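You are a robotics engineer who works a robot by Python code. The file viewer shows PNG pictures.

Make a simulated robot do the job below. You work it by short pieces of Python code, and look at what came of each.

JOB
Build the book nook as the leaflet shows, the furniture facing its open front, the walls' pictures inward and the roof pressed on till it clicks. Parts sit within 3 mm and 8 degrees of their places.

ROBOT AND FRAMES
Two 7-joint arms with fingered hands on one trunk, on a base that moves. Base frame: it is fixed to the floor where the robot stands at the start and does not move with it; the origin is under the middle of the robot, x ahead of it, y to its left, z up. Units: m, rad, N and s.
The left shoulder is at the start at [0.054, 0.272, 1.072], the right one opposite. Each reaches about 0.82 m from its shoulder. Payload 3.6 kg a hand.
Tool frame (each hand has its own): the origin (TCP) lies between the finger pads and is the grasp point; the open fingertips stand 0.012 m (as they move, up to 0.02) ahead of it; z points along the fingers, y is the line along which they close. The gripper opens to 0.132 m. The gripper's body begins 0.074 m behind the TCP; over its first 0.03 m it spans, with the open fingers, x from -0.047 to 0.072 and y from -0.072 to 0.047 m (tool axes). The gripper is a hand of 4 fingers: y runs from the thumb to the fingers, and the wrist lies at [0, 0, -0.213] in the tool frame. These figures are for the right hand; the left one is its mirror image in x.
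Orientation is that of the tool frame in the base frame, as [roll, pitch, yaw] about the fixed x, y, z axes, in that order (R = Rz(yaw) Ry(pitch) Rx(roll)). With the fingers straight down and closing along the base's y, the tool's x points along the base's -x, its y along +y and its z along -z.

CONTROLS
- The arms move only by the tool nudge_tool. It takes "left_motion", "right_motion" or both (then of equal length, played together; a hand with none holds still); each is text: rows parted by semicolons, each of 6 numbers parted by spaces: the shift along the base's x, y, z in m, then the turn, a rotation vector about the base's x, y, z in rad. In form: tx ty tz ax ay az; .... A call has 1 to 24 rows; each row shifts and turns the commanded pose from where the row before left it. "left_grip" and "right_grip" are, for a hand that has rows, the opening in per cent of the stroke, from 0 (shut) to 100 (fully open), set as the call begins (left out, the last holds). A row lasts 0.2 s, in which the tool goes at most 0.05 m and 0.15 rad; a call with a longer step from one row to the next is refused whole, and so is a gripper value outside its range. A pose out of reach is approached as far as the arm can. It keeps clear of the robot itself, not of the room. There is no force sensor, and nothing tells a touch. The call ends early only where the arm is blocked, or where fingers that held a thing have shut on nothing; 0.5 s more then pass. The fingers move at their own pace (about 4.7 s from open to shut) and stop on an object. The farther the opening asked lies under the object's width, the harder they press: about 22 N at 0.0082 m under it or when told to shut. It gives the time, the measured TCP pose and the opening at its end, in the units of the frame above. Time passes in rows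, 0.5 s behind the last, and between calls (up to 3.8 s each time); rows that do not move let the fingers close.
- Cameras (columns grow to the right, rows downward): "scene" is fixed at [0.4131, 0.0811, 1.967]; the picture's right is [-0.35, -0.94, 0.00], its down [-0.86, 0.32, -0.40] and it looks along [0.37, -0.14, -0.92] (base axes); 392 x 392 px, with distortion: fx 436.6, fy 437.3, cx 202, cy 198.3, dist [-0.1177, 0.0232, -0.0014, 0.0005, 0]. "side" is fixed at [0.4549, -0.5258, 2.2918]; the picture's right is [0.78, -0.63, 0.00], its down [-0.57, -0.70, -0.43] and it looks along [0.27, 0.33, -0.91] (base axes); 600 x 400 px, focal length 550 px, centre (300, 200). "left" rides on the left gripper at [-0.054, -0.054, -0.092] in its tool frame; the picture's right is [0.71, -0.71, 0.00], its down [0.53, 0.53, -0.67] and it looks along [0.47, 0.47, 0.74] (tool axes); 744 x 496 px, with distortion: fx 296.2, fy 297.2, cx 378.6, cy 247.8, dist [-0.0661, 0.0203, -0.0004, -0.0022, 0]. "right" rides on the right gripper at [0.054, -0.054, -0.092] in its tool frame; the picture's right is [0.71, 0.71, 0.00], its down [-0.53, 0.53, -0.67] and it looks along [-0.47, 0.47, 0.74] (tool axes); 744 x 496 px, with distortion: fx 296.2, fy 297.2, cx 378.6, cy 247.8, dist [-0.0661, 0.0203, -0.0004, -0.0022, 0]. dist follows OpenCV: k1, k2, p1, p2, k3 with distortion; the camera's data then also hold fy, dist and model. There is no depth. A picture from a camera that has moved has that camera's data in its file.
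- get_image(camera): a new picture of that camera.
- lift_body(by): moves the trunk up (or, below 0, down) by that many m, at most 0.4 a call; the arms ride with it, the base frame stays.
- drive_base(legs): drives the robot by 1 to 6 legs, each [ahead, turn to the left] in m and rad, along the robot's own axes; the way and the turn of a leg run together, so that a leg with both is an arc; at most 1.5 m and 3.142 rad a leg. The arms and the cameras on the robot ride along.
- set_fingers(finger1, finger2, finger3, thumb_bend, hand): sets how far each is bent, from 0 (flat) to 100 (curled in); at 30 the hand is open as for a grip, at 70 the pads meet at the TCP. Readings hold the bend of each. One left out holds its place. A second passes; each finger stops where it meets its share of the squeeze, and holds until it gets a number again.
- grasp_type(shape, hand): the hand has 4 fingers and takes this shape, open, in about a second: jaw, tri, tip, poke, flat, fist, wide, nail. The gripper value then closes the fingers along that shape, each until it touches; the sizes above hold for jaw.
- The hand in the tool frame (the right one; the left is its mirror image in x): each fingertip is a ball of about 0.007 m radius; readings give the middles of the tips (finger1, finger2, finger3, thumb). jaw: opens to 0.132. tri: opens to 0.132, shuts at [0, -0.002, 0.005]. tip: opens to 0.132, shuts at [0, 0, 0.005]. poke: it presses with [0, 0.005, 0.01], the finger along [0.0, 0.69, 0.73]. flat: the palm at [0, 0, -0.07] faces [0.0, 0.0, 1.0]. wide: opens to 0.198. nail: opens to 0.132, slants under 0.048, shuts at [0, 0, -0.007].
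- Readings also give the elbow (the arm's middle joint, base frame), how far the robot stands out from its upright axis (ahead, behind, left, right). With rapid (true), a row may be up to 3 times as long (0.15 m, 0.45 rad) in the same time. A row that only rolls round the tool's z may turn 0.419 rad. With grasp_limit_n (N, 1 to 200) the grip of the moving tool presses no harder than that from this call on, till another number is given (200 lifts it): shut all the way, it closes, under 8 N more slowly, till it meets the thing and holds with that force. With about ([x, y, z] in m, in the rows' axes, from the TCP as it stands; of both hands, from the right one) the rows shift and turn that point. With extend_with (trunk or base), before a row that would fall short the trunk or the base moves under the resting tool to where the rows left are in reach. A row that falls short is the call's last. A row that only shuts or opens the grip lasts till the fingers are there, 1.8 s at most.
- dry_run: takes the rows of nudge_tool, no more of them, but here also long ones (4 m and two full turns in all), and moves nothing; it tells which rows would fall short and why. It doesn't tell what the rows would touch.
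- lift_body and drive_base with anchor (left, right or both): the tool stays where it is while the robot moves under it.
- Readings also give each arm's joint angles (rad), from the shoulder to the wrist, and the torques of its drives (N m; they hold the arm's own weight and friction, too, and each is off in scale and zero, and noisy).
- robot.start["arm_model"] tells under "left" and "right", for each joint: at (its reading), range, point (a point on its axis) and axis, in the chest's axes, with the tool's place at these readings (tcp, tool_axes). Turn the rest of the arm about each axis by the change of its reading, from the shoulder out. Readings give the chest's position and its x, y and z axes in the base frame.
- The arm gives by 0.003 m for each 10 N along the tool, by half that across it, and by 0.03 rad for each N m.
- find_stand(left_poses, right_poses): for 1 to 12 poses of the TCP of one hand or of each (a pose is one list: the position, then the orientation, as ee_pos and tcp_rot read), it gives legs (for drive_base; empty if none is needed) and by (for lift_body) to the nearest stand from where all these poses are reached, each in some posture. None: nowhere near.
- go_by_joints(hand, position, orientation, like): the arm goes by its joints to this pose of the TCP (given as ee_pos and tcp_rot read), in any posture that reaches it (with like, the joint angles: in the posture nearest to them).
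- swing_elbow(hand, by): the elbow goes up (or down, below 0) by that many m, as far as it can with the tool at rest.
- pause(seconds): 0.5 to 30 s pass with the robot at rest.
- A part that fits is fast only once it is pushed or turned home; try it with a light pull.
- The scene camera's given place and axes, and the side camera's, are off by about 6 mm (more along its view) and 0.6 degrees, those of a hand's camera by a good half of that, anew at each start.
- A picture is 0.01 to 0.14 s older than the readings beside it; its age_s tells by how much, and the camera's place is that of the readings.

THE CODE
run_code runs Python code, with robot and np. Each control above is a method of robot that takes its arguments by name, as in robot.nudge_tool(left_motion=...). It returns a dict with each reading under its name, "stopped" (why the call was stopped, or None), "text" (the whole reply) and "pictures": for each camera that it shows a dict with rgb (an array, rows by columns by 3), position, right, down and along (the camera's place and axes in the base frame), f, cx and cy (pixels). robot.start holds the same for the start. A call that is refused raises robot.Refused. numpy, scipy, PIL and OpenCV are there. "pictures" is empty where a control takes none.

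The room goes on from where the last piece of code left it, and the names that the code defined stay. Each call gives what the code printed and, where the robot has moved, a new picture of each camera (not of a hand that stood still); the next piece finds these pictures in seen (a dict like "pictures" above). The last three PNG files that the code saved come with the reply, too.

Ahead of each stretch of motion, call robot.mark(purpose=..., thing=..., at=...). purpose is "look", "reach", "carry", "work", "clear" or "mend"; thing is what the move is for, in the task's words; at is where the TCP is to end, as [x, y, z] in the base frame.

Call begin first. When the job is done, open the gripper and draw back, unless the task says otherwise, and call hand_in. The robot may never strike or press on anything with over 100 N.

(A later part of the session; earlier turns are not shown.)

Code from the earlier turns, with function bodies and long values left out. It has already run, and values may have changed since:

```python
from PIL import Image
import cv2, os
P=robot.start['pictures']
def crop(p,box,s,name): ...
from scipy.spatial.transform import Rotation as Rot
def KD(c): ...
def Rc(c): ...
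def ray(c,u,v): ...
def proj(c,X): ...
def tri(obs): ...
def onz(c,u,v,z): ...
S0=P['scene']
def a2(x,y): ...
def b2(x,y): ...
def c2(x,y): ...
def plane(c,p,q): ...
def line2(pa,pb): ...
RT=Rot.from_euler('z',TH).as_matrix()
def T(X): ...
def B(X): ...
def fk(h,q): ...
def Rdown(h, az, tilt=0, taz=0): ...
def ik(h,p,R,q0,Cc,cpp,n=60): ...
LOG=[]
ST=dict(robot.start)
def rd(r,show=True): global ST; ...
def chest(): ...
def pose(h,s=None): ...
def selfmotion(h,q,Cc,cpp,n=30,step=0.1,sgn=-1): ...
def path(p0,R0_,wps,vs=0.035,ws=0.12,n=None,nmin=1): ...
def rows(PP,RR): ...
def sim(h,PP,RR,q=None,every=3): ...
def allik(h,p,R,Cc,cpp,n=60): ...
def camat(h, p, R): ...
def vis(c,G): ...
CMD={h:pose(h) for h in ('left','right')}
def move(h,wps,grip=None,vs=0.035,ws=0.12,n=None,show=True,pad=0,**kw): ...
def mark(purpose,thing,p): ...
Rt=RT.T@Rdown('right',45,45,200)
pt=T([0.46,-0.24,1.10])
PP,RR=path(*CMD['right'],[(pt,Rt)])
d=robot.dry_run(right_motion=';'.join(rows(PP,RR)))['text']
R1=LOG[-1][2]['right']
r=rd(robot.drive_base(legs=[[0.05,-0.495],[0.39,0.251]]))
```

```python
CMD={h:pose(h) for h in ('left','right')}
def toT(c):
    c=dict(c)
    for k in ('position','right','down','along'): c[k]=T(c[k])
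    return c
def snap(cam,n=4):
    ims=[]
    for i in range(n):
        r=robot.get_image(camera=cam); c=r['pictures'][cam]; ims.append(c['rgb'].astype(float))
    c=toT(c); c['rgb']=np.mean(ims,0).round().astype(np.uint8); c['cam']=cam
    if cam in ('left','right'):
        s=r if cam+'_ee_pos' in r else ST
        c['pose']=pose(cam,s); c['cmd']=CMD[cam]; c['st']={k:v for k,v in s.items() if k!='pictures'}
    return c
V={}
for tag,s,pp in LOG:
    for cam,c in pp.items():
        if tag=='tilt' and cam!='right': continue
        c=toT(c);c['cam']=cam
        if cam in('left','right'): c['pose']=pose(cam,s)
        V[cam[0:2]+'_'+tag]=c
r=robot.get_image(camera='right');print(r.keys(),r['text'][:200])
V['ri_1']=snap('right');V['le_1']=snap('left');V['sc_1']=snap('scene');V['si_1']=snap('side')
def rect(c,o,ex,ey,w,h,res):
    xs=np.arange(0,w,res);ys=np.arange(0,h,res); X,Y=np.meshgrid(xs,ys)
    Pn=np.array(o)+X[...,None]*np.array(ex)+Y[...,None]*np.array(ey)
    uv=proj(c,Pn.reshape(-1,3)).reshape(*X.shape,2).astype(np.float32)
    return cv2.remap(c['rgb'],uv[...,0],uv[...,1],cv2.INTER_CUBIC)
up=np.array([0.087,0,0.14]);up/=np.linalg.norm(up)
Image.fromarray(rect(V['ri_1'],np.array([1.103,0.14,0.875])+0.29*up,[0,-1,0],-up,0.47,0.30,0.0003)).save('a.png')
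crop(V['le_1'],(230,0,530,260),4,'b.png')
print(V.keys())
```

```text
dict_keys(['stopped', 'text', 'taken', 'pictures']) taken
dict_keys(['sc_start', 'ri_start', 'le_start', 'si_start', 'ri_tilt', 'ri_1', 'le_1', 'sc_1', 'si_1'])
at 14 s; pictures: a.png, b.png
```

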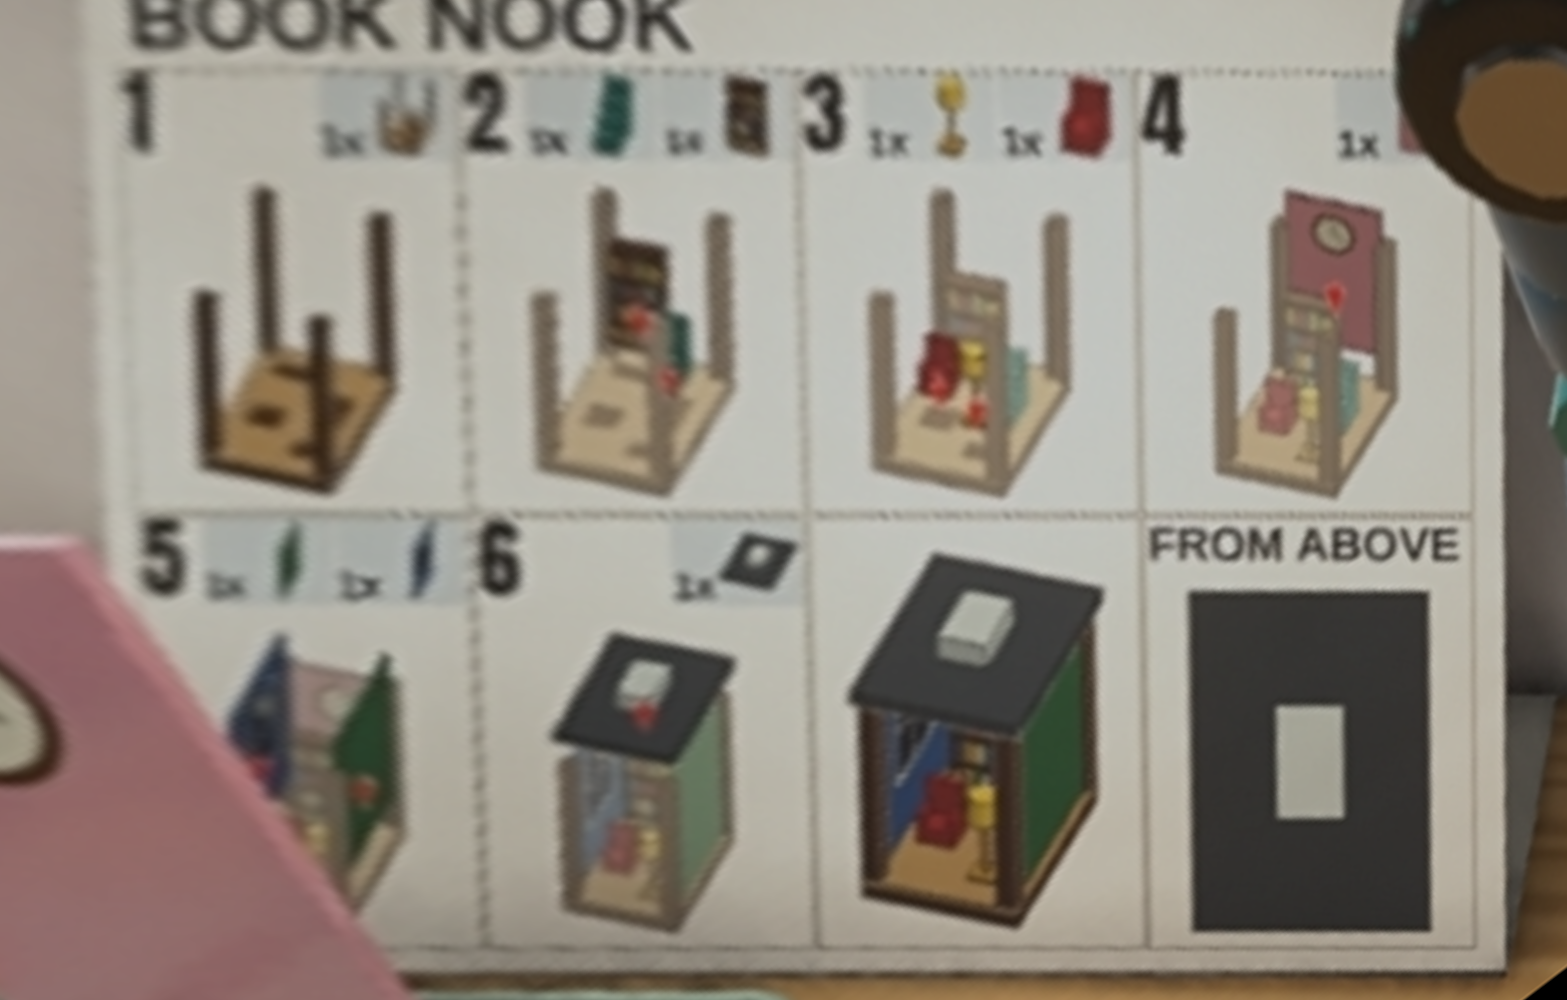

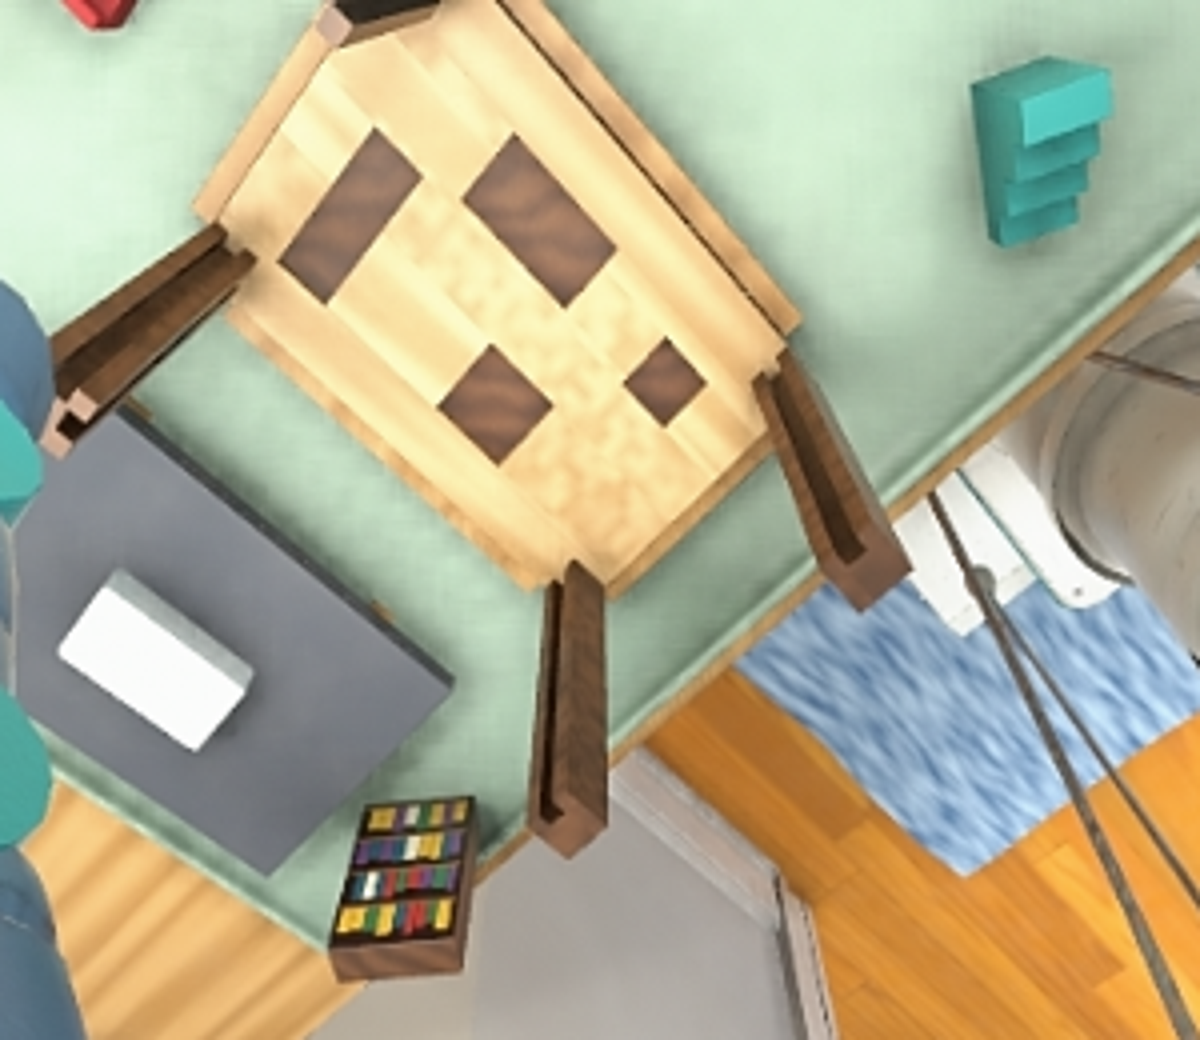

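```python
def zoom(c,box,s,name=None,flip=False):
    a=c['rgb'][box[1]:box[3],box[0]:box[2]]
    im=cv2.resize(a,None,fx=s,fy=s,interpolation=cv2.INTER_CUBIC)
    if name: Image.fromarray(im).save(name)
    return im
def pk(v,box,s): return lambda x,y:(V[v],box[0]+x/s-.5,box[1]+y/s-.5)
l1=pk('le_1',(230,0),4); sa=pk('sc_start',(80,30),4); sb=pk('si_start',(210,90),4)
rt=lambda x,y:(V['ri_tilt'],520-x/3-.5,260-y/3-.5)
print('postNR outer',tri([l1(911,570),rt(545,128)]))
print('stairs',tri([l1(1020,99),rt(632,452)]),tri([l1(1110,69),rt(651,478)]),tri([l1(1112,113),rt(627,480)]),tri([l1(1024,145),rt(610,447)]),tri([l1(1048,57),rt(608,593)]))
print('pocket',tri([l1(540,222),sa(513,663),sb(415,550)]),tri([l1(665,382),rt(526,375),sa(517,747)]))
zoom(V['ri_1'],(580,110,744,320),6,'a.png')
zoom(V['ri_tilt'],(240,50,470,250),6,'b.png')
zoom(V['le_1'],(40,0,300,200),5,'c.png');
```

```text
postNR outer (array([0.752 , 0.0648, 1.0481]), [[-0.3, 1.6], [-0.8, -0.6]])
stairs (array([ 0.7806, -0.0217,  0.9278]), [[-1.1, 2.8], [-1.8, -0.9]]) (array([ 0.7697, -0.0414,  0.93  ]), [[-1.8, 4.0], [-2.8, -1.2]]) (array([ 0.7598, -0.0372,  0.9276]), [[-1.8, 4.0], [-2.9, -1.4]]) (array([ 0.7708, -0.0166,  0.9281]), [[-1.1, 2.8], [-1.9, -1.0]]) (array([ 0.7693, -0.0417,  0.8737]), [[-1.4, 3.2], [-2.4, -1.2]])
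pocket (array([0.8485, 0.101 , 0.8913]), [[-2.8, 5.0], [1.7, 1.0], [1.7, 0.0]]) (array([0.7979, 0.0944, 0.9031]), [[-2.0, -5.7], [14.3, 4.0], [5.7, -4.5]])
at 14 s; pictures: a.png, b.png, c.png
```

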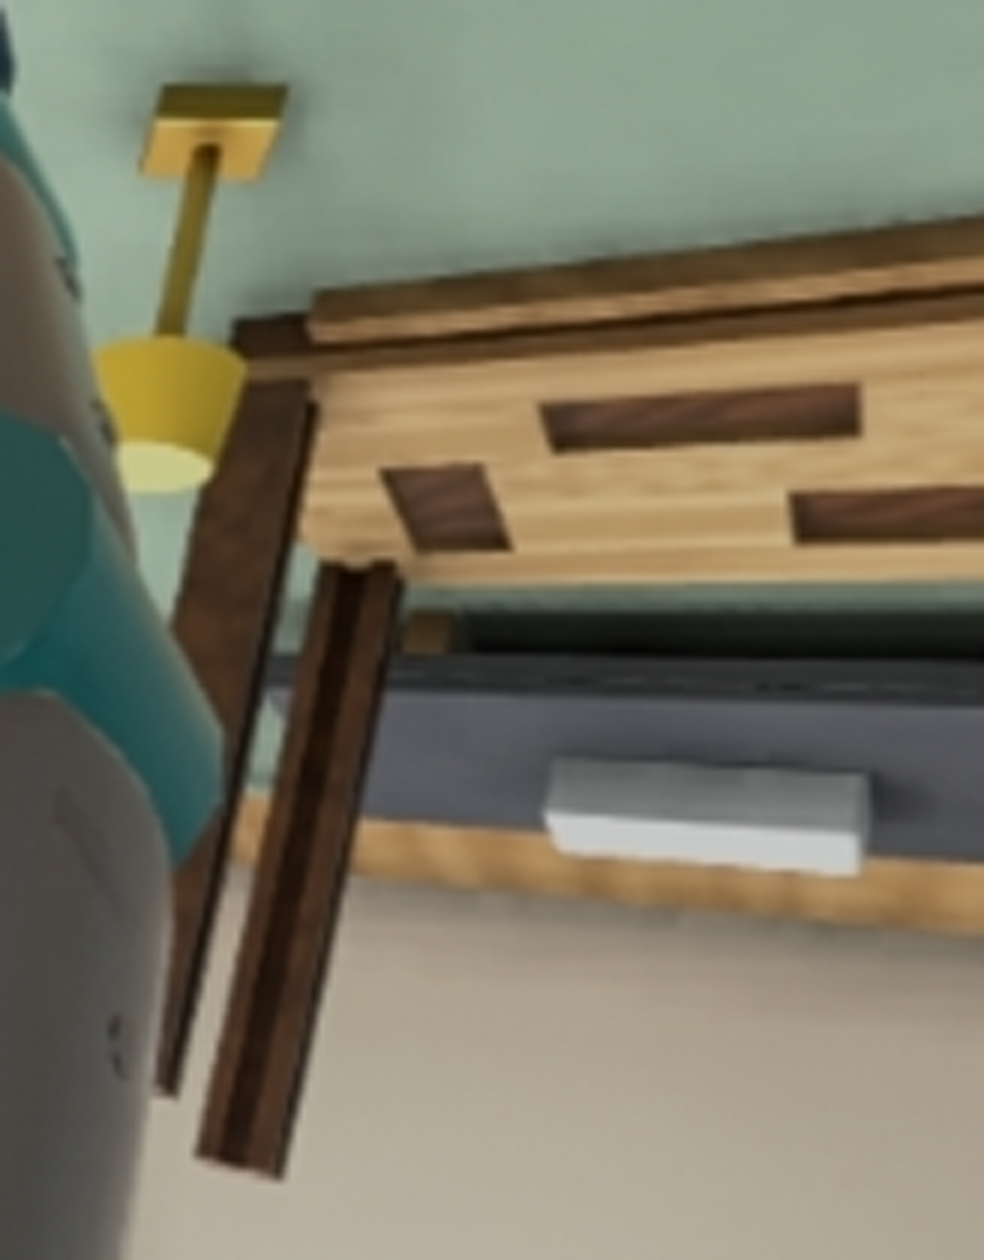

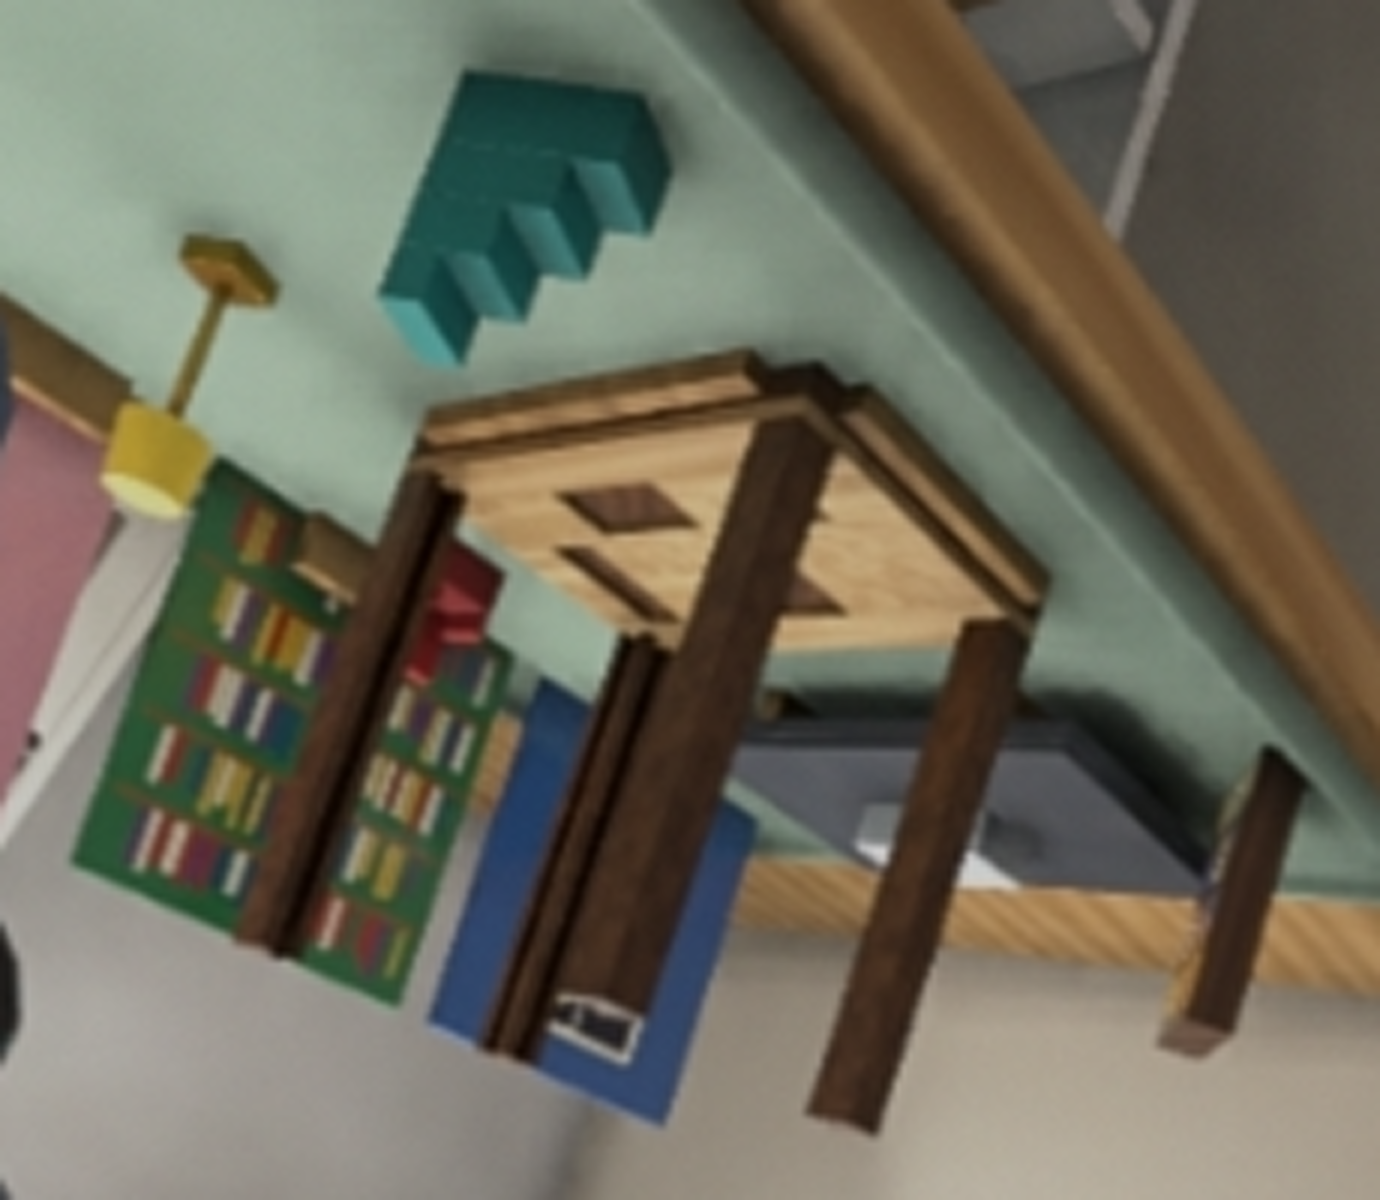

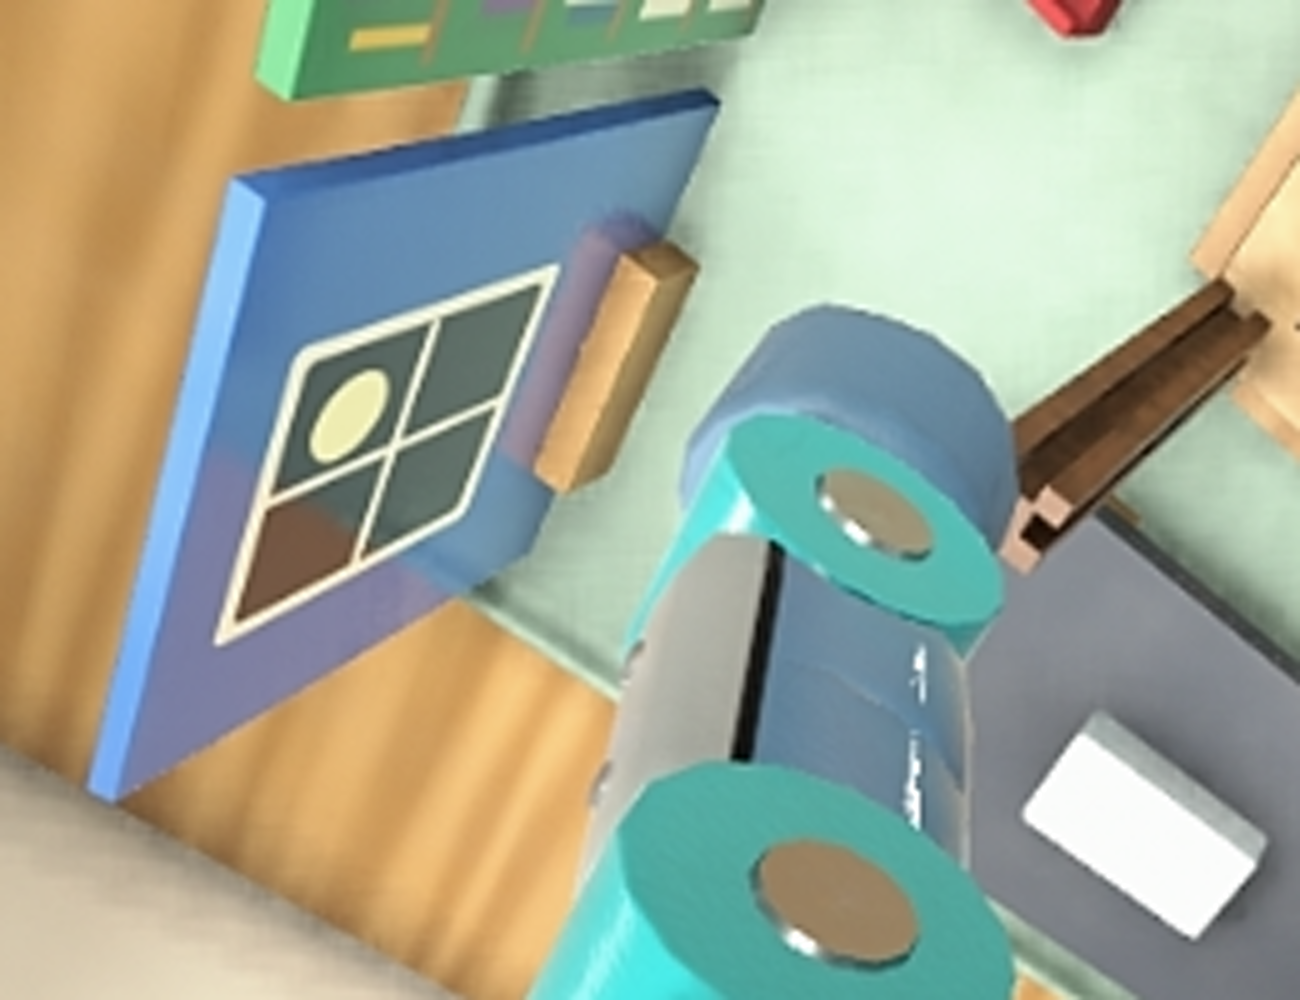

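```python
c=V['le_start']
Image.fromarray(np.hstack([zoom(c,(130,50,260,240),6),zoom(c,(525,50,655,240),6)])).save('a.png')
Image.fromarray(np.hstack([zoom(c,(255,285,325,405),8),zoom(c,(455,285,525,405),8)])).save('b.png')
Image.fromarray(np.hstack([zoom(V['sc_1'],(170,30,280,180),6),zoom(V['si_1'],(260,70,370,220),6)])).save('c.png')
for k,c in V.items():
    if 'pose' in c:
        p,R=c['pose']; print(k,R.T@(c['position']-p),R.T@c['along'],R.T@c['right'])
```

```text
ri_start [ 0.0545 -0.0548 -0.0918] [-0.472   0.4733  0.7438] [ 0.7075  0.7067 -0.0008]
le_start [-0.0555 -0.0554 -0.0919] [0.4716 0.474  0.7436] [ 0.7072 -0.707   0.0021]
ri_tilt [ 0.0555 -0.055  -0.0903] [-0.4733  0.4689  0.7457] [0.7069 0.7073 0.004 ]
ri_1 [ 0.053  -0.0549 -0.0903] [-0.4726  0.4737  0.7431] [ 0.707   0.7072 -0.001 ]
le_1 [-0.0569 -0.0555 -0.0902] [0.4746 0.4714 0.7434] [ 0.7068 -0.7074 -0.0026]
at 14 s; pictures: a.png, b.png, c.png
```

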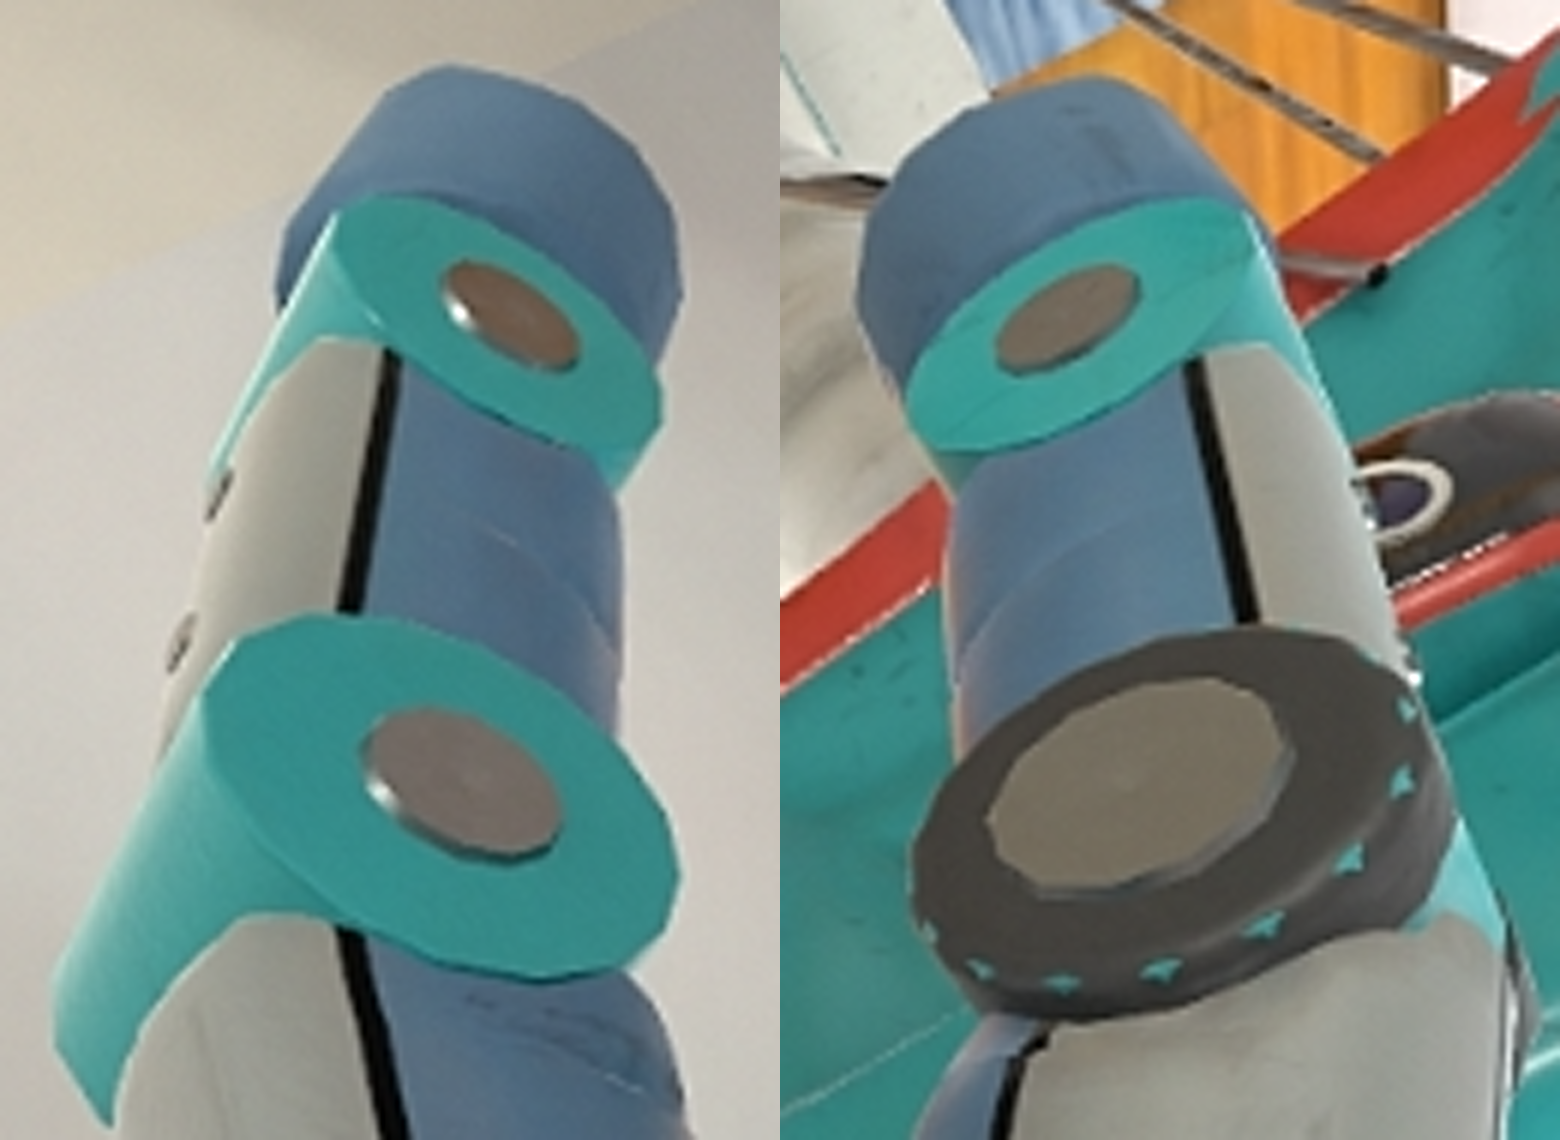

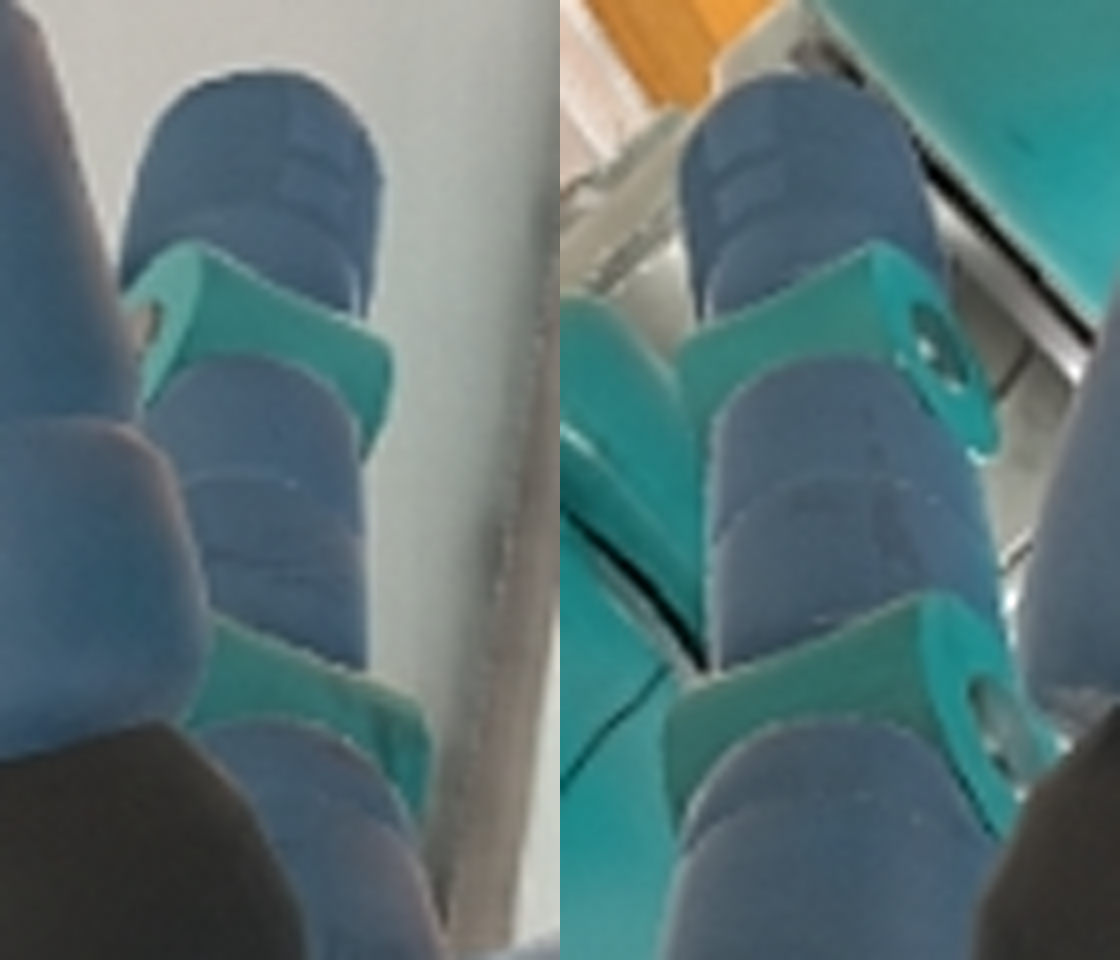

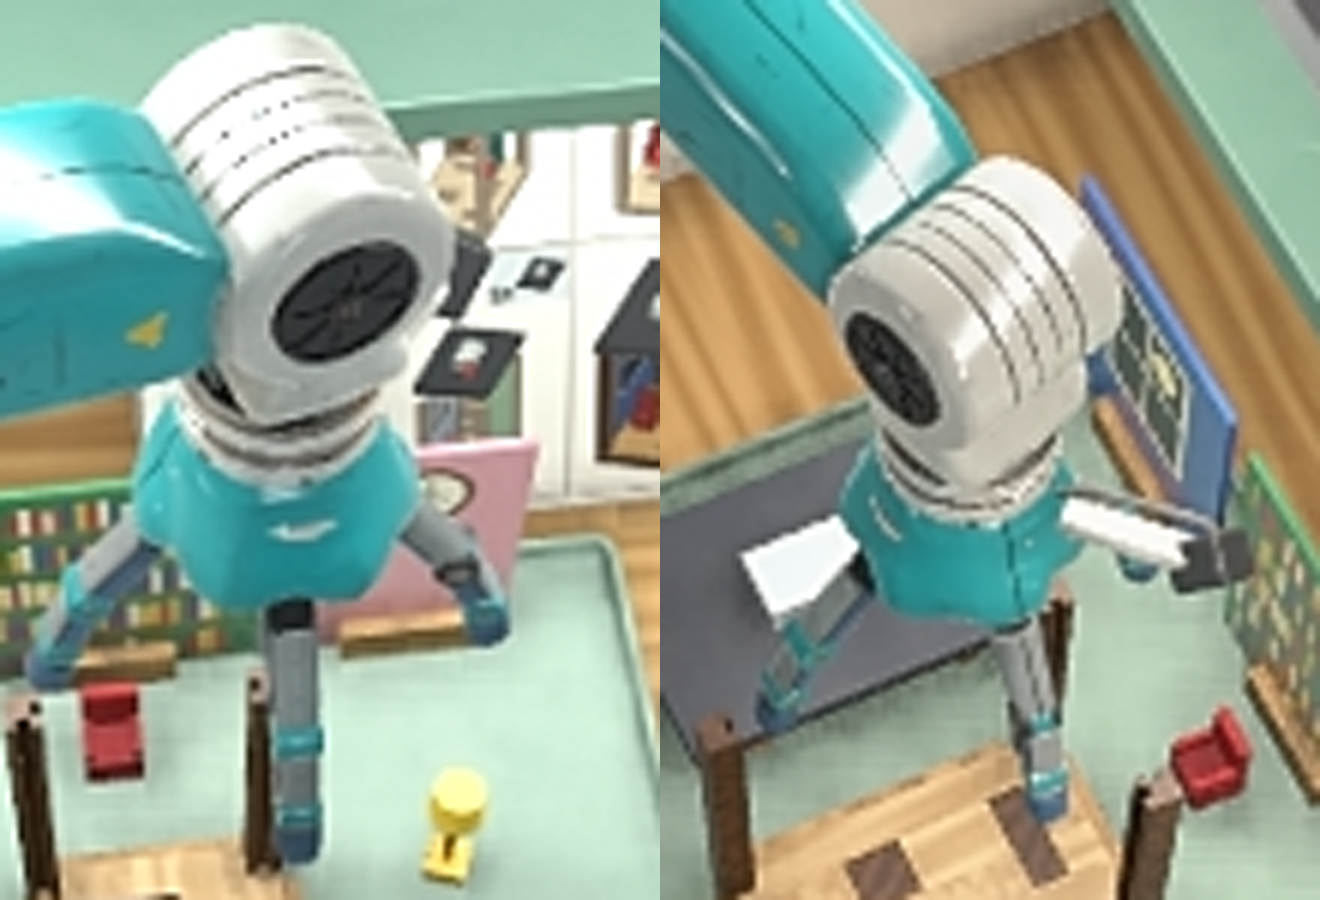

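```python
PR={};PS={}   # values, (prior mean, sigma)
def par(**k):
    for n,(v,s) in k.items(): PR[n]=v;PS[n]=(v,s)
for cam,s,a in (('scene',.008,.012),('side',.008,.012),('left',.004,.007),('right',.004,.007)):
    for i in range(3): par(**{f'{cam}_t{i}':(0,s),f'{cam}_r{i}':(0,a)})
par(ztray=(.875,.02),hf=(.016,.01),ht=(.172,.02),a=(.075,.01),b=(.05,.01),pw=(.008,.003),g=(.0035,.002),gd=(.006,.003),go=(0,.002),
 k0u=(.055,.01),k0v=(.015,.01),k0a=(.009,.005),k0b=(.024,.005),k1u=(.013,.01),k1v=(-.026,.01),k1a=(.023,.005),k1b=(.012,.005),
 k2u=(-.013,.01),k2v=(.023,.01),k2a=(.014,.005),k2b=(.014,.005),k3u=(-.045,.01),k3v=(-.022,.01),k3a=(.01,.005),k3b=(.01,.005),
 sL=(.044,.005),sW=(.022,.005),sH=(.054,.01),bT=(.016,.005),bW=(.046,.005),bH=(.09,.02),lW=(.018,.005),lD=(.018,.005),lh=(.006,.003),lH=(.07,.01),lr=(.011,.003),lS=(.016,.005),
 cD=(.026,.005),cW=(.026,.005),cH=(.034,.01),cb=(.006,.003),ca=(.005,.003),ch=(.022,.005),cs=(.014,.005),
 wW=(.143,.01),wP=(.093,.01),wH=(.152,.01),wT=(.006,.002),rA=(.088,.01),rB=(.063,.01),rT=(.01,.005),oA=(.025,.005),oB=(.015,.005),oH=(.016,.005),
 pin_r=(.068,.01),pin_w=(.008,.003),pin_z=(-.008,.01))
def prism(poly,z0,z1,perm=(0,1,2)):
    E=[]
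    for i in range(len(poly)):
        p,q=poly[i],poly[(i+1)%len(poly)]
        E+=[[(*p,z1),(*q,z1)],[(*p,z0),(*q,z0)],[(*p,z0),(*p,z1)]]
    return np.array(E)[:,:,list(perm)]
def rectp(x0,x1,y0,y1): return [(x0,y0),(x1,y0),(x1,y1),(x0,y1)]
def boxE(x0,x1,y0,y1,z0,z1): return prism(rectp(x0,x1,y0,y1),z0,z1)
def bx(x0,x1,y0,y1,z0,z1): return [sorted((x0,x1)),sorted((y0,y1)),sorted((z0,z1))]
def shape(kind,p):
    if kind=='nook':
        E=[];Bx=[];a,b,w,g,gd,go,hf,ht=[p[k] for k in 'a b pw g gd go hf ht'.split()]
        for k in range(4):
            u,v,aa,bb=[p[f'k{k}{s}'] for s in 'uvab']; E.append(boxE(u-aa,u+aa,v-bb,v+bb,0,hf)[::3])
        for su in (-1,1):
            for sv in (-1,1):
                pl=[(-w,-w)]+([(go-g,-w),(go-g,gd-w),(go+g,gd-w),(go+g,-w)] if su>0 else [])+[(w,-w),(w,w),(-w,w),(-w,go+g),(gd-w,go+g),(gd-w,go-g),(-w,go-g)]
                E.append(prism([(su*(a+x),sv*(b+y)) for x,y in pl],hf,ht))
                rs=[(-w,w,go+g,w)]+([(gd-w,w,gd-w,w),(go+g,w,-w,w),(-w,go-g,-w,go-g)] if su>0 else [(gd-w,w,-w,w),(-w,w,-w,go-g)])
                Bx+=[bx(su*(a+r[0]),su*(a+r[1]),sv*(b+r[2]),sv*(b+r[3]),hf,ht) for r in rs]
        Bx.append(bx(-a-w,a+w,-b-w,b+w,0,hf)); return np.vstack(E),Bx
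    if kind=='stairs':
        L,W,H=p['sL'],p['sW'],p['sH']; pl=[(L/2,0),(-L/2,0)]
        for i in range(4): pl+=[(-L/2+i*L/4,(i+1)*H/4),(-L/2+(i+1)*L/4,(i+1)*H/4)]
        return prism(pl,-W/2,W/2,(0,2,1)),[bx(-L/2+i*L/4,L/2,-W/2,W/2,0,(i+1)*H/4) for i in range(4)]
    if kind=='lamp':
        d=(-p['lD']/2,p['lD']/2,-p['lW']/2,p['lW']/2,0,p['lh']); r=p['lr']
        cir=prism([(r*np.cos(t),r*np.sin(t)) for t in np.arange(14)*2*np.pi/14],p['lH']-p['lS'],p['lH'])
        return np.vstack([boxE(*d),cir[::3],cir[1::3]]),[bx(*d)]+[bx(-r*u,r*u,-r*v,r*v,p['lH']-p['lS'],p['lH']) for u,v in ((.68,.68),(.9,.35),(.35,.9))]
    if kind=='chair':
        D,W,H,cb,ca,ch,cs=[p[k] for k in 'cD cW cH cb ca ch cs'.split()]
        ds=[(D/2-cb,D/2,-W/2,W/2,0,H),(-D/2,D/2-cb,-W/2,-W/2+ca,0,ch),(-D/2,D/2-cb,W/2-ca,W/2,0,ch),(-D/2,D/2,-W/2,W/2,0,cs)]
        e=prism([(D/2,0),(-D/2,0),(-D/2,ch),(D/2-cb,ch),(D/2-cb,H),(D/2,H)],-W/2,W/2,(0,2,1)); e=np.delete(e,[8,11],0)
        return e,[bx(*d) for d in ds]
    ds={'case':[(-p['bT']/2,p['bT']/2,-p['bW']/2,p['bW']/2,0,p['bH'])],'wall':[(-p['wT']/2,p['wT']/2,-p['wW']/2,p['wW']/2,0,p['wH'])],'back':[(-p['wT']/2,p['wT']/2,-p['wP']/2,p['wP']/2,0,p['wH'])],
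        'roof':[(-p['rA'],p['rA'],-p['rB'],p['rB'],-p['rT'],0),(-p['oA'],p['oA'],-p['oB'],p['oB'],0,p['oH'])]}[kind]
    return np.vstack([boxE(*d) for d in ds]),[bx(*d) for d in ds]
KIND={};HELD=set()
def inst(n,kind,x,y,yaw,z=None,tilt=None):
    KIND[n]=kind; par(**{n+'_x':(x,.03),n+'_y':(y,.03),n+'_w':(np.radians(yaw),.3)})
    if z is not None: par(**{n+'_z':(z,.03)})
    if tilt: par(**{n+'_a':(0,tilt),n+'_b':(0,tilt)})
def rv(v): return cv2.Rodrigues(np.array(v,float))[0]
def ipose(n,p=None):
    p=p or PR
    return np.array([p[n+'_x'],p[n+'_y'],p.get(n+'_z',p['ztray'])]),rv([p.get(n+'_a',0),p.get(n+'_b',0),0])@rv([0,0,p[n+'_w']])
inst('nook','nook',.834,.125,0);inst('stairs0','stairs',.756,-.021,-29);inst('case0','case',.725,.325,139);inst('lamp0','lamp',.907,-.008,-20);inst('chair0','chair',.975,.145,0)
inst('blue0','wall',1.028,.299,0,tilt=.02);inst('green0','wall',1.03,.137,0,tilt=.02);inst('pink0','back',1.032,-.011,0,tilt=.02);inst('roof0','roof',.853,.298,0,z=.902)
WORLD=['nook','stairs0','case0','lamp0','chair0','blue0','green0','pink0','roof0']
def addview(k,objs=None):
    c=V[k]; c['objs']=list(objs or WORLD)
    if 'pose' in c:
        for i in range(3): par(**{f'{k}_t{i}':(0,.0007),f'{k}_r{i}':(0,.0015)})
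for k in V: addview(k)
def ccam(k,p=None):
    p=p or PR; c=dict(V[k]); cam=c['cam']
    if 'W' not in c: V[k]['W']=c['W']=Rc(c).T
    W=c['W']; pos=c['position']+W@np.array([p[f'{cam}_t{i}'] for i in range(3)]); W=W@rv([p[f'{cam}_r{i}'] for i in range(3)])
    if f'{k}_t0' in p: pos=pos+np.array([p[f'{k}_t{i}'] for i in range(3)]); W=rv([p[f'{k}_r{i}'] for i in range(3)])@W
    c['position']=pos;c['right'],c['down'],c['along']=W.T; return c
def toolcam(h,p=None):
    p=p or PR; s=-1 if h=='left' else 1; c=dict(P[h])
    al=np.array([-s*.4727,.4727,.7437]);al/=np.linalg.norm(al); ri=np.array([1,s,0])/2**.5; W=np.array([ri,np.cross(al,ri),al]).T
    c['position']=np.array([s*.0545,-.0545,-.092])+W@np.array([p[f'{h}_t{i}'] for i in range(3)]); W=W@rv([p[f'{h}_r{i}'] for i in range(3)])
    c['right'],c['down'],c['along']=W.T; return c
PIN=[((-1,0),(0,-1),(214.7,102.2)),((0,-1),(-1,0),(572.5,102.8)),((1,0),(0,-1),(501.6,327.9)),((0,1),(-1,0),(270.9,327.9))]
SIL=[((-1,0),[(130+x/6-.5,50+y/6-.5) for x,y in [(385,88),(452,64),(540,80),(600,130),(650,195)]]),((0,-1),[(525+(x-780)/6-.5,50+y/6-.5) for x,y in [(1160,110),(1105,76),(1040,85),(970,112),(900,165)]]),
 ((0,1),[(255+x/8-.5,285+y/8-.5) for x,y in [(155,125),(200,85),(265,69),(340,95),(383,175)]]),((1,0),[(455+(x-560)/8-.5,285+y/8-.5) for x,y in [(679,175),(715,100),(790,71),(860,88),(908,128)]])]
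def fingerres(p):
    c=toolcam('left',p); o=[]
    for d,s,uv in PIN: o+=list((proj(c,[*(np.array(d)*p['pin_r']+np.array(s)*p['pin_w']),p['pin_z']])[0]-uv)/1.0)
    for d,uvs in SIL:
        for uv in uvs:
            oo,dd=ray(c,*uv); o.append((np.linalg.norm(np.cross(np.array([.073*d[0],.073*d[1],.0052])-oo,dd))-.007)/.0008)
    return np.array(o)
PTS=[]  # view, inst, local point fn, uv
def addpt(o,n,fn):
    k=[k for k in V if V[k] is o[0]][0]; PTS.append((k,n,fn,np.array(o[1:])))
def pkt(k,su,sv): return lambda p:(p[f'k{k}u']+su*p[f'k{k}a'],p[f'k{k}v']+sv*p[f'k{k}b'],p['hf'])
def post(su,sv,du,dv): return lambda p:(su*p['a']+du*p['pw'],sv*p['b']+dv*p['pw'],p['ht'])
def cor(A,Bn,H,su,sv,sz): return lambda p:(su*p[A]/2,sv*p[Bn]/2,sz*p[H])
def rf(su,sv): return lambda p:(su*p['rA'],sv*p['rB'],0)
def ro(su,sv): return lambda p:(su*p['oA'],sv*p['oB'],p['oH'])
r1=pk('ri_1',(580,110),6); rt=pk('ri_tilt',(240,50),6); l2=pk('le_1',(40,0),5)
for k,cs in enumerate([[(376,126),(424,177),(326,306),(277,262)],[(515,132),(617,247),(565,309),(462,200)],[(492,343),(554,405),(498,466),(437,407)],[(666,337),(707,382),(664,428),(623,383)]]):
    for xy,s in zip(cs,[(1,-1),(-1,-1),(-1,1),(1,1)]): addpt(l1(*xy),'nook',pkt(k,*s))
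for o,f in [(r1(380,468),pkt(0,1,-1)),(r1(483,463),pkt(0,-1,-1)),(r1(513,550),pkt(0,-1,1)),(r1(539,404),pkt(1,1,-1)),(r1(861,382),pkt(1,-1,-1)),(r1(862,436),pkt(1,-1,1)),(r1(789,492),pkt(2,1,-1)),(r1(194,1158),post(1,1,1,-1)),
 (rt(553,494),pkt(1,1,-1)),(rt(651,481),pkt(1,-1,-1)),(rt(700,526),pkt(1,-1,1)),(rt(848,613),pkt(2,-1,1)),(rt(806,1112),post(-1,1,1,-1)),(rt(879,1136),post(-1,1,-1,1)),
 (l1(911,570),post(-1,-1,-1,-1)),(l1(862,612),post(-1,-1,-1,1)),(l1(569,860),post(-1,1,-1,1)),(l1(608,825),post(-1,1,-1,-1)),(l2(1022,574),post(1,1,-1,1)),
 (sa(376,470),post(1,1,0,0)),(sb(459,312),post(1,1,0,0)),(sa(539,452),post(1,-1,0,0)),(sb(532,444),post(1,-1,0,0)),(sa(400,712),post(-1,1,0,0)),(sb(238,408),post(-1,1,0,0)),(sa(576,690),post(-1,-1,0,0)),(sb(305,541),post(-1,-1,0,0)),
 (sa(445,610),pkt(0,0,0)),(sb(446,476),pkt(0,0,0)),(sa(513,663),pkt(1,0,0)),(sb(415,550),pkt(1,0,0)),(sa(443,705),pkt(2,0,0)),(sb(348,503),pkt(2,0,0))]: addpt(o,'nook',f)
S=('sL','sW','sH')
for o,s in [(l1(1020,99),(1,1,1)),(l1(1110,69),(1,-1,1)),(l1(1112,113),(.5,-1,1)),(l1(1024,145),(.5,1,1)),(l1(971,85),(1,1,0)),(l1(1048,57),(1,-1,0)),(l1(1003,249),(-1,1,.25)),(rt(465,71),(1,-1,0)),(rt(641,93),(-1,-1,0)),(rt(377,295),(1,-1,1)),(rt(463,366),(.5,1,1)),(rt(647,236),(-1,1,.25))]: addpt(o,'stairs0',cor(*S,*s))
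S=('bT','bW','bH')
for o,s in [(l1(364,803),(-1,-1,0)),(l1(474,796),(-1,1,0)),(l1(329,948),(-1,-1,1)),(l1(456,939),(-1,1,1)),(l1(337,982),(1,-1,1)),(l1(463,972),(1,1,1)),(rt(1268,745),(-1,1,0)),(rt(1157,1044),(-1,-1,1)),(rt(1236,1035),(1,1,1)),(sb(125,289),(1,-1,1)),(sb(150,291),(-1,-1,1)),(sb(107,347),(1,1,1))]: addpt(o,'case0',cor(*S,*s))
S=('wT','wW','wH')
for o,s in [(l2(265,200),(-1,-1,1)),(l2(232,177),(1,-1,1)),(l2(114,803),(-1,1,1)),(l2(720,102),(-1,-1,0)),(rt(427,1022),(-1,-1,1)),(rt(666,1128),(-1,1,1)),(sa(57,362),(0,1,1)),(sb(485,38),(0,1,1)),(sb(583,200),(0,-1,1))]: addpt(o,'blue0',cor(*S,*s))
for o,s in [(l2(290,102),(-1,1,1)),(rt(72,862),(0,-1,1)),(rt(400,1008),(-1,1,1)),(sa(309,334),(0,1,1)),(sb(598,225),(0,1,1)),(sa(532,312),(0,-1,1)),(sb(701,400),(0,-1,1))]: addpt(o,'green0',cor(*S,*s))
for o,s in [(sa(578,306),(0,1,1)),(sb(727,440),(0,1,1)),(sa(719,295),(0,-1,1)),(sb(801,562),(0,-1,1))]: addpt(o,'pink0',cor('wT','wP','wH',*s))
for o,f in [(l1(454,688),rf(-1,-1)),(l1(268,877),rf(-1,1)),(rt(1062,745),rf(-1,-1)),(sa(117,573),rf(1,1)),(sb(378,196),rf(1,1)),(sa(299,552),rf(1,-1)),(l2(1022,812),ro(1,1)),(l2(1194,940),ro(-1,1)),(l2(1085,735),ro(1,-1)),(l2(1260,868),ro(-1,-1)),(r1(553,852),ro(1,1)),(r1(860,875),ro(-1,1))]: addpt(o,'roof0',f)
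for o in (r1(163,467),rt(142,496),sa(665,530),sb(573,624)): addpt(o,'lamp0',lambda p:(0,0,p['lH']))
for o,s in [(r1(163,86),(1,-1,0)),(r1(289,85),(-1,-1,0)),(r1(259,181),(-1,1,1)),(r1(139,177),(1,1,1)),(rt(226,277),(0,0,1))]: addpt(o,'lamp0',cor('lD','lW','lh',*s))
EDG={}  # view -> {inst:(edge idx,t,uv,normal,weight)}
def fit(views,free=None,pts=True,fing=True,it=4,show=True):
    if free is None:
        objs={n for k in views for n in V[k]['objs']}
        free=[n for n in PR if not(n.rsplit('_',1)[0] in V and n.rsplit('_',1)[0] not in views) and not(n.rsplit('_',1)[0] in KIND and n.rsplit('_',1)[0] not in objs)]
    def vres(k,p,sh):
        c=ccam(k,p);o=[np.zeros(0)]
        if pts:
            X=[];U=[]
            for kk,n,fn,uv in PTS:
                if kk==k: t,R=ipose(n,p); X.append(t+R@fn(p));U.append(uv)
            if X: o.append(((proj(c,X)-U)/0.7).ravel())
        X=[];L=EDG.get(k,{})
        for n,(ei,t,uv,nn,w) in L.items():
            E=sh[KIND[n]];tt,R=ipose(n,p); X.append((E[ei,0]*(1-t[:,None])+E[ei,1]*t[:,None])@R.T+tt)
        if X:
            uv,nn,w=[np.concatenate([a[j] for a in L.values()]) for j in (2,3,4)]
            o.append(((proj(c,np.vstack(X))-uv)*nn).sum(1)*w)
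        return np.concatenate(o)
    kinds=set(KIND.values())
    for _ in range(it):
        sh0={k:shape(k,PR)[0] for k in kinds}
        r0=[vres(k,PR,sh0) for k in views]+([fingerres(PR)] if fing else []); off=np.r_[0,np.cumsum([len(a) for a in r0])]
        J=np.zeros((off[-1],len(free)))
        for j,n in enumerate(free):
            p=dict(PR);p[n]+=1e-6; o=n.rsplit('_',1)[0]
            sh=sh0 if '_' in n else {k:shape(k,p)[0] for k in kinds}
            for i,k in enumerate(views):
                if '_' not in n or o==k or o==V[k]['cam'] or o in V[k]['objs']: J[off[i]:off[i+1],j]=(vres(k,p,sh)-r0[i])/1e-6
            if fing and o in('left','pin'): J[off[-2]:,j]=(fingerres(p)-r0[-1])/1e-6
        r=np.concatenate(r0); w=1/np.sqrt(1+(r/1.2)**2); sg=np.array([PS[n][1] for n in free])
        A=np.vstack([J*w[:,None],np.diag(1/sg)]); bb=np.r_[r*w,np.array([PR[n]-PS[n][0] for n in free])/sg]
        H=A.T@A; dx=-np.linalg.solve(H,A.T@bb)
        for n,d in zip(free,dx): PR[n]+=d
    SD.update(dict(zip(free,np.sqrt(np.diag(np.linalg.inv(H))))))
    if show: print({k:(len(a),round(float(np.median(abs(a))),2)) for k,a in zip(list(views)+['fing'],r0) if len(a)})
SD={}
def showp(*pre):
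    for q in pre:
        ks=[n for n in PR if (n.rsplit('_',1)[0]==q and '_' in n) or (q=='' and '_' not in n)]
        print(q,' '.join('%s=%.1f(%.1f)'%(n.split('_')[-1],*(np.degrees([PR[n],SD.get(n,0)]) if ('_' in n and q!='pin' and n.split('_')[-1][0] in 'rwab') else (PR[n]*1e3,SD.get(n,0)*1e3))) for n in ks))
VS=['sc_start','si_start','ri_tilt','ri_1','le_1']
fit(VS,it=8)
showp('','scene','side','left','right','pin','ri_tilt','ri_1','le_1',*WORLD)
```

```text
{'sc_start': (30, 0.29), 'si_start': (36, 0.3), 'ri_tilt': (42, 0.29), 'ri_1': (30, 0.19), 'le_1': (90, 0.21), 'fing': (28, 0.33)}
 ztray=867.3(1.7) hf=15.1(0.8) ht=174.3(1.0) a=78.4(0.4) b=51.0(0.4) pw=7.6(0.3) g=3.5(2.0) gd=6.0(3.0) go=0.0(2.0) k0u=55.6(0.6) k0v=12.9(0.8) k0a=9.3(0.3) k0b=25.2(0.4) k1u=11.7(0.6) k1v=-27.9(0.7) k1a=22.1(0.3) k1b=12.1(0.4) k2u=-13.9(0.6) k2v=23.0(0.7) k2a=14.0(0.4) k2b=14.2(0.5) k3u=-50.0(0.7) k3v=-22.7(0.7) k3a=10.1(0.5) k3b=10.2(0.5) sL=43.1(0.8) sW=23.5(0.6) sH=55.7(0.9) bT=17.1(1.0) bW=49.3(0.9) bH=97.6(1.1) lW=20.8(2.4) lD=19.7(0.7) lh=6.6(1.4) lH=73.0(1.0) lr=11.0(3.0) lS=16.0(5.0) cD=26.0(5.0) cW=26.0(5.0) cH=34.0(10.0) cb=6.0(3.0) ca=5.0(3.0) ch=22.0(5.0) cs=14.0(5.0) wW=146.4(1.1) wP=93.0(1.9) wH=156.9(1.3) wT=4.5(0.5) rA=89.1(0.8) rB=63.6(0.8) rT=10.0(5.0) oA=29.9(0.4) oB=17.1(0.7) oH=20.7(1.3)
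scene t0=1.3(5.3) r0=-0.2(0.3) t1=1.7(5.7) r1=0.2(0.3) t2=-4.2(4.5) r2=-0.2(0.2)
side t0=2.8(6.1) r0=-0.1(0.2) t1=-0.1(6.1) r1=0.1(0.2) t2=2.0(5.0) r2=-0.4(0.2)
left t0=-3.7(0.4) r0=0.0(0.2) t1=0.4(0.5) r1=-0.1(0.2) t2=5.4(0.6) r2=-0.0(0.1)
right t0=-0.4(1.9) r0=0.1(0.2) t1=-3.4(2.2) r1=0.3(0.2) t2=-1.7(1.7) r2=-0.2(0.1)
pin r=68.1(0.4) w=6.7(0.3) z=-13.2(0.6)
ri_tilt t0=0.2(0.7) r0=0.0(0.1) t1=0.0(0.7) r1=-0.0(0.1) t2=0.3(0.7) r2=-0.0(0.1)
ri_1 t0=-0.2(0.7) r0=-0.0(0.1) t1=-0.1(0.7) r1=0.0(0.1) t2=-0.4(0.7) r2=0.0(0.1)
le_1 t0=0.0(0.7) r0=0.0(0.1) t1=0.0(0.7) r1=-0.0(0.1) t2=0.1(0.7) r2=-0.0(0.1)
nook x=837.2(1.2) y=128.9(1.1) w=0.6(0.2)
stairs0 x=756.8(1.4) y=-19.4(1.3) w=-26.1(0.9)
case0 x=727.9(1.5) y=308.0(1.8) w=140.3(1.1)
lamp0 x=910.8(1.5) y=-9.2(1.4) w=-20.8(1.8)
chair0 x=975.0(30.0) y=145.0(30.0) w=0.0(17.2)
blue0 x=1034.9(2.1) y=303.9(2.1) w=0.5(0.3) a=-0.0(0.4) b=-1.4(0.4)
green0 x=1032.3(3.5) y=139.5(2.0) w=0.4(0.7) a=-0.1(0.7) b=0.0(1.1)
pink0 x=1034.5(3.7) y=-9.9(3.4) w=0.2(1.4) a=0.0(1.1) b=0.0(1.1)
roof0 x=855.4(1.5) y=301.8(1.9) w=0.0(0.4) z=891.7(2.1)
at 14 s; pictures: none, as the robot has not moved
```

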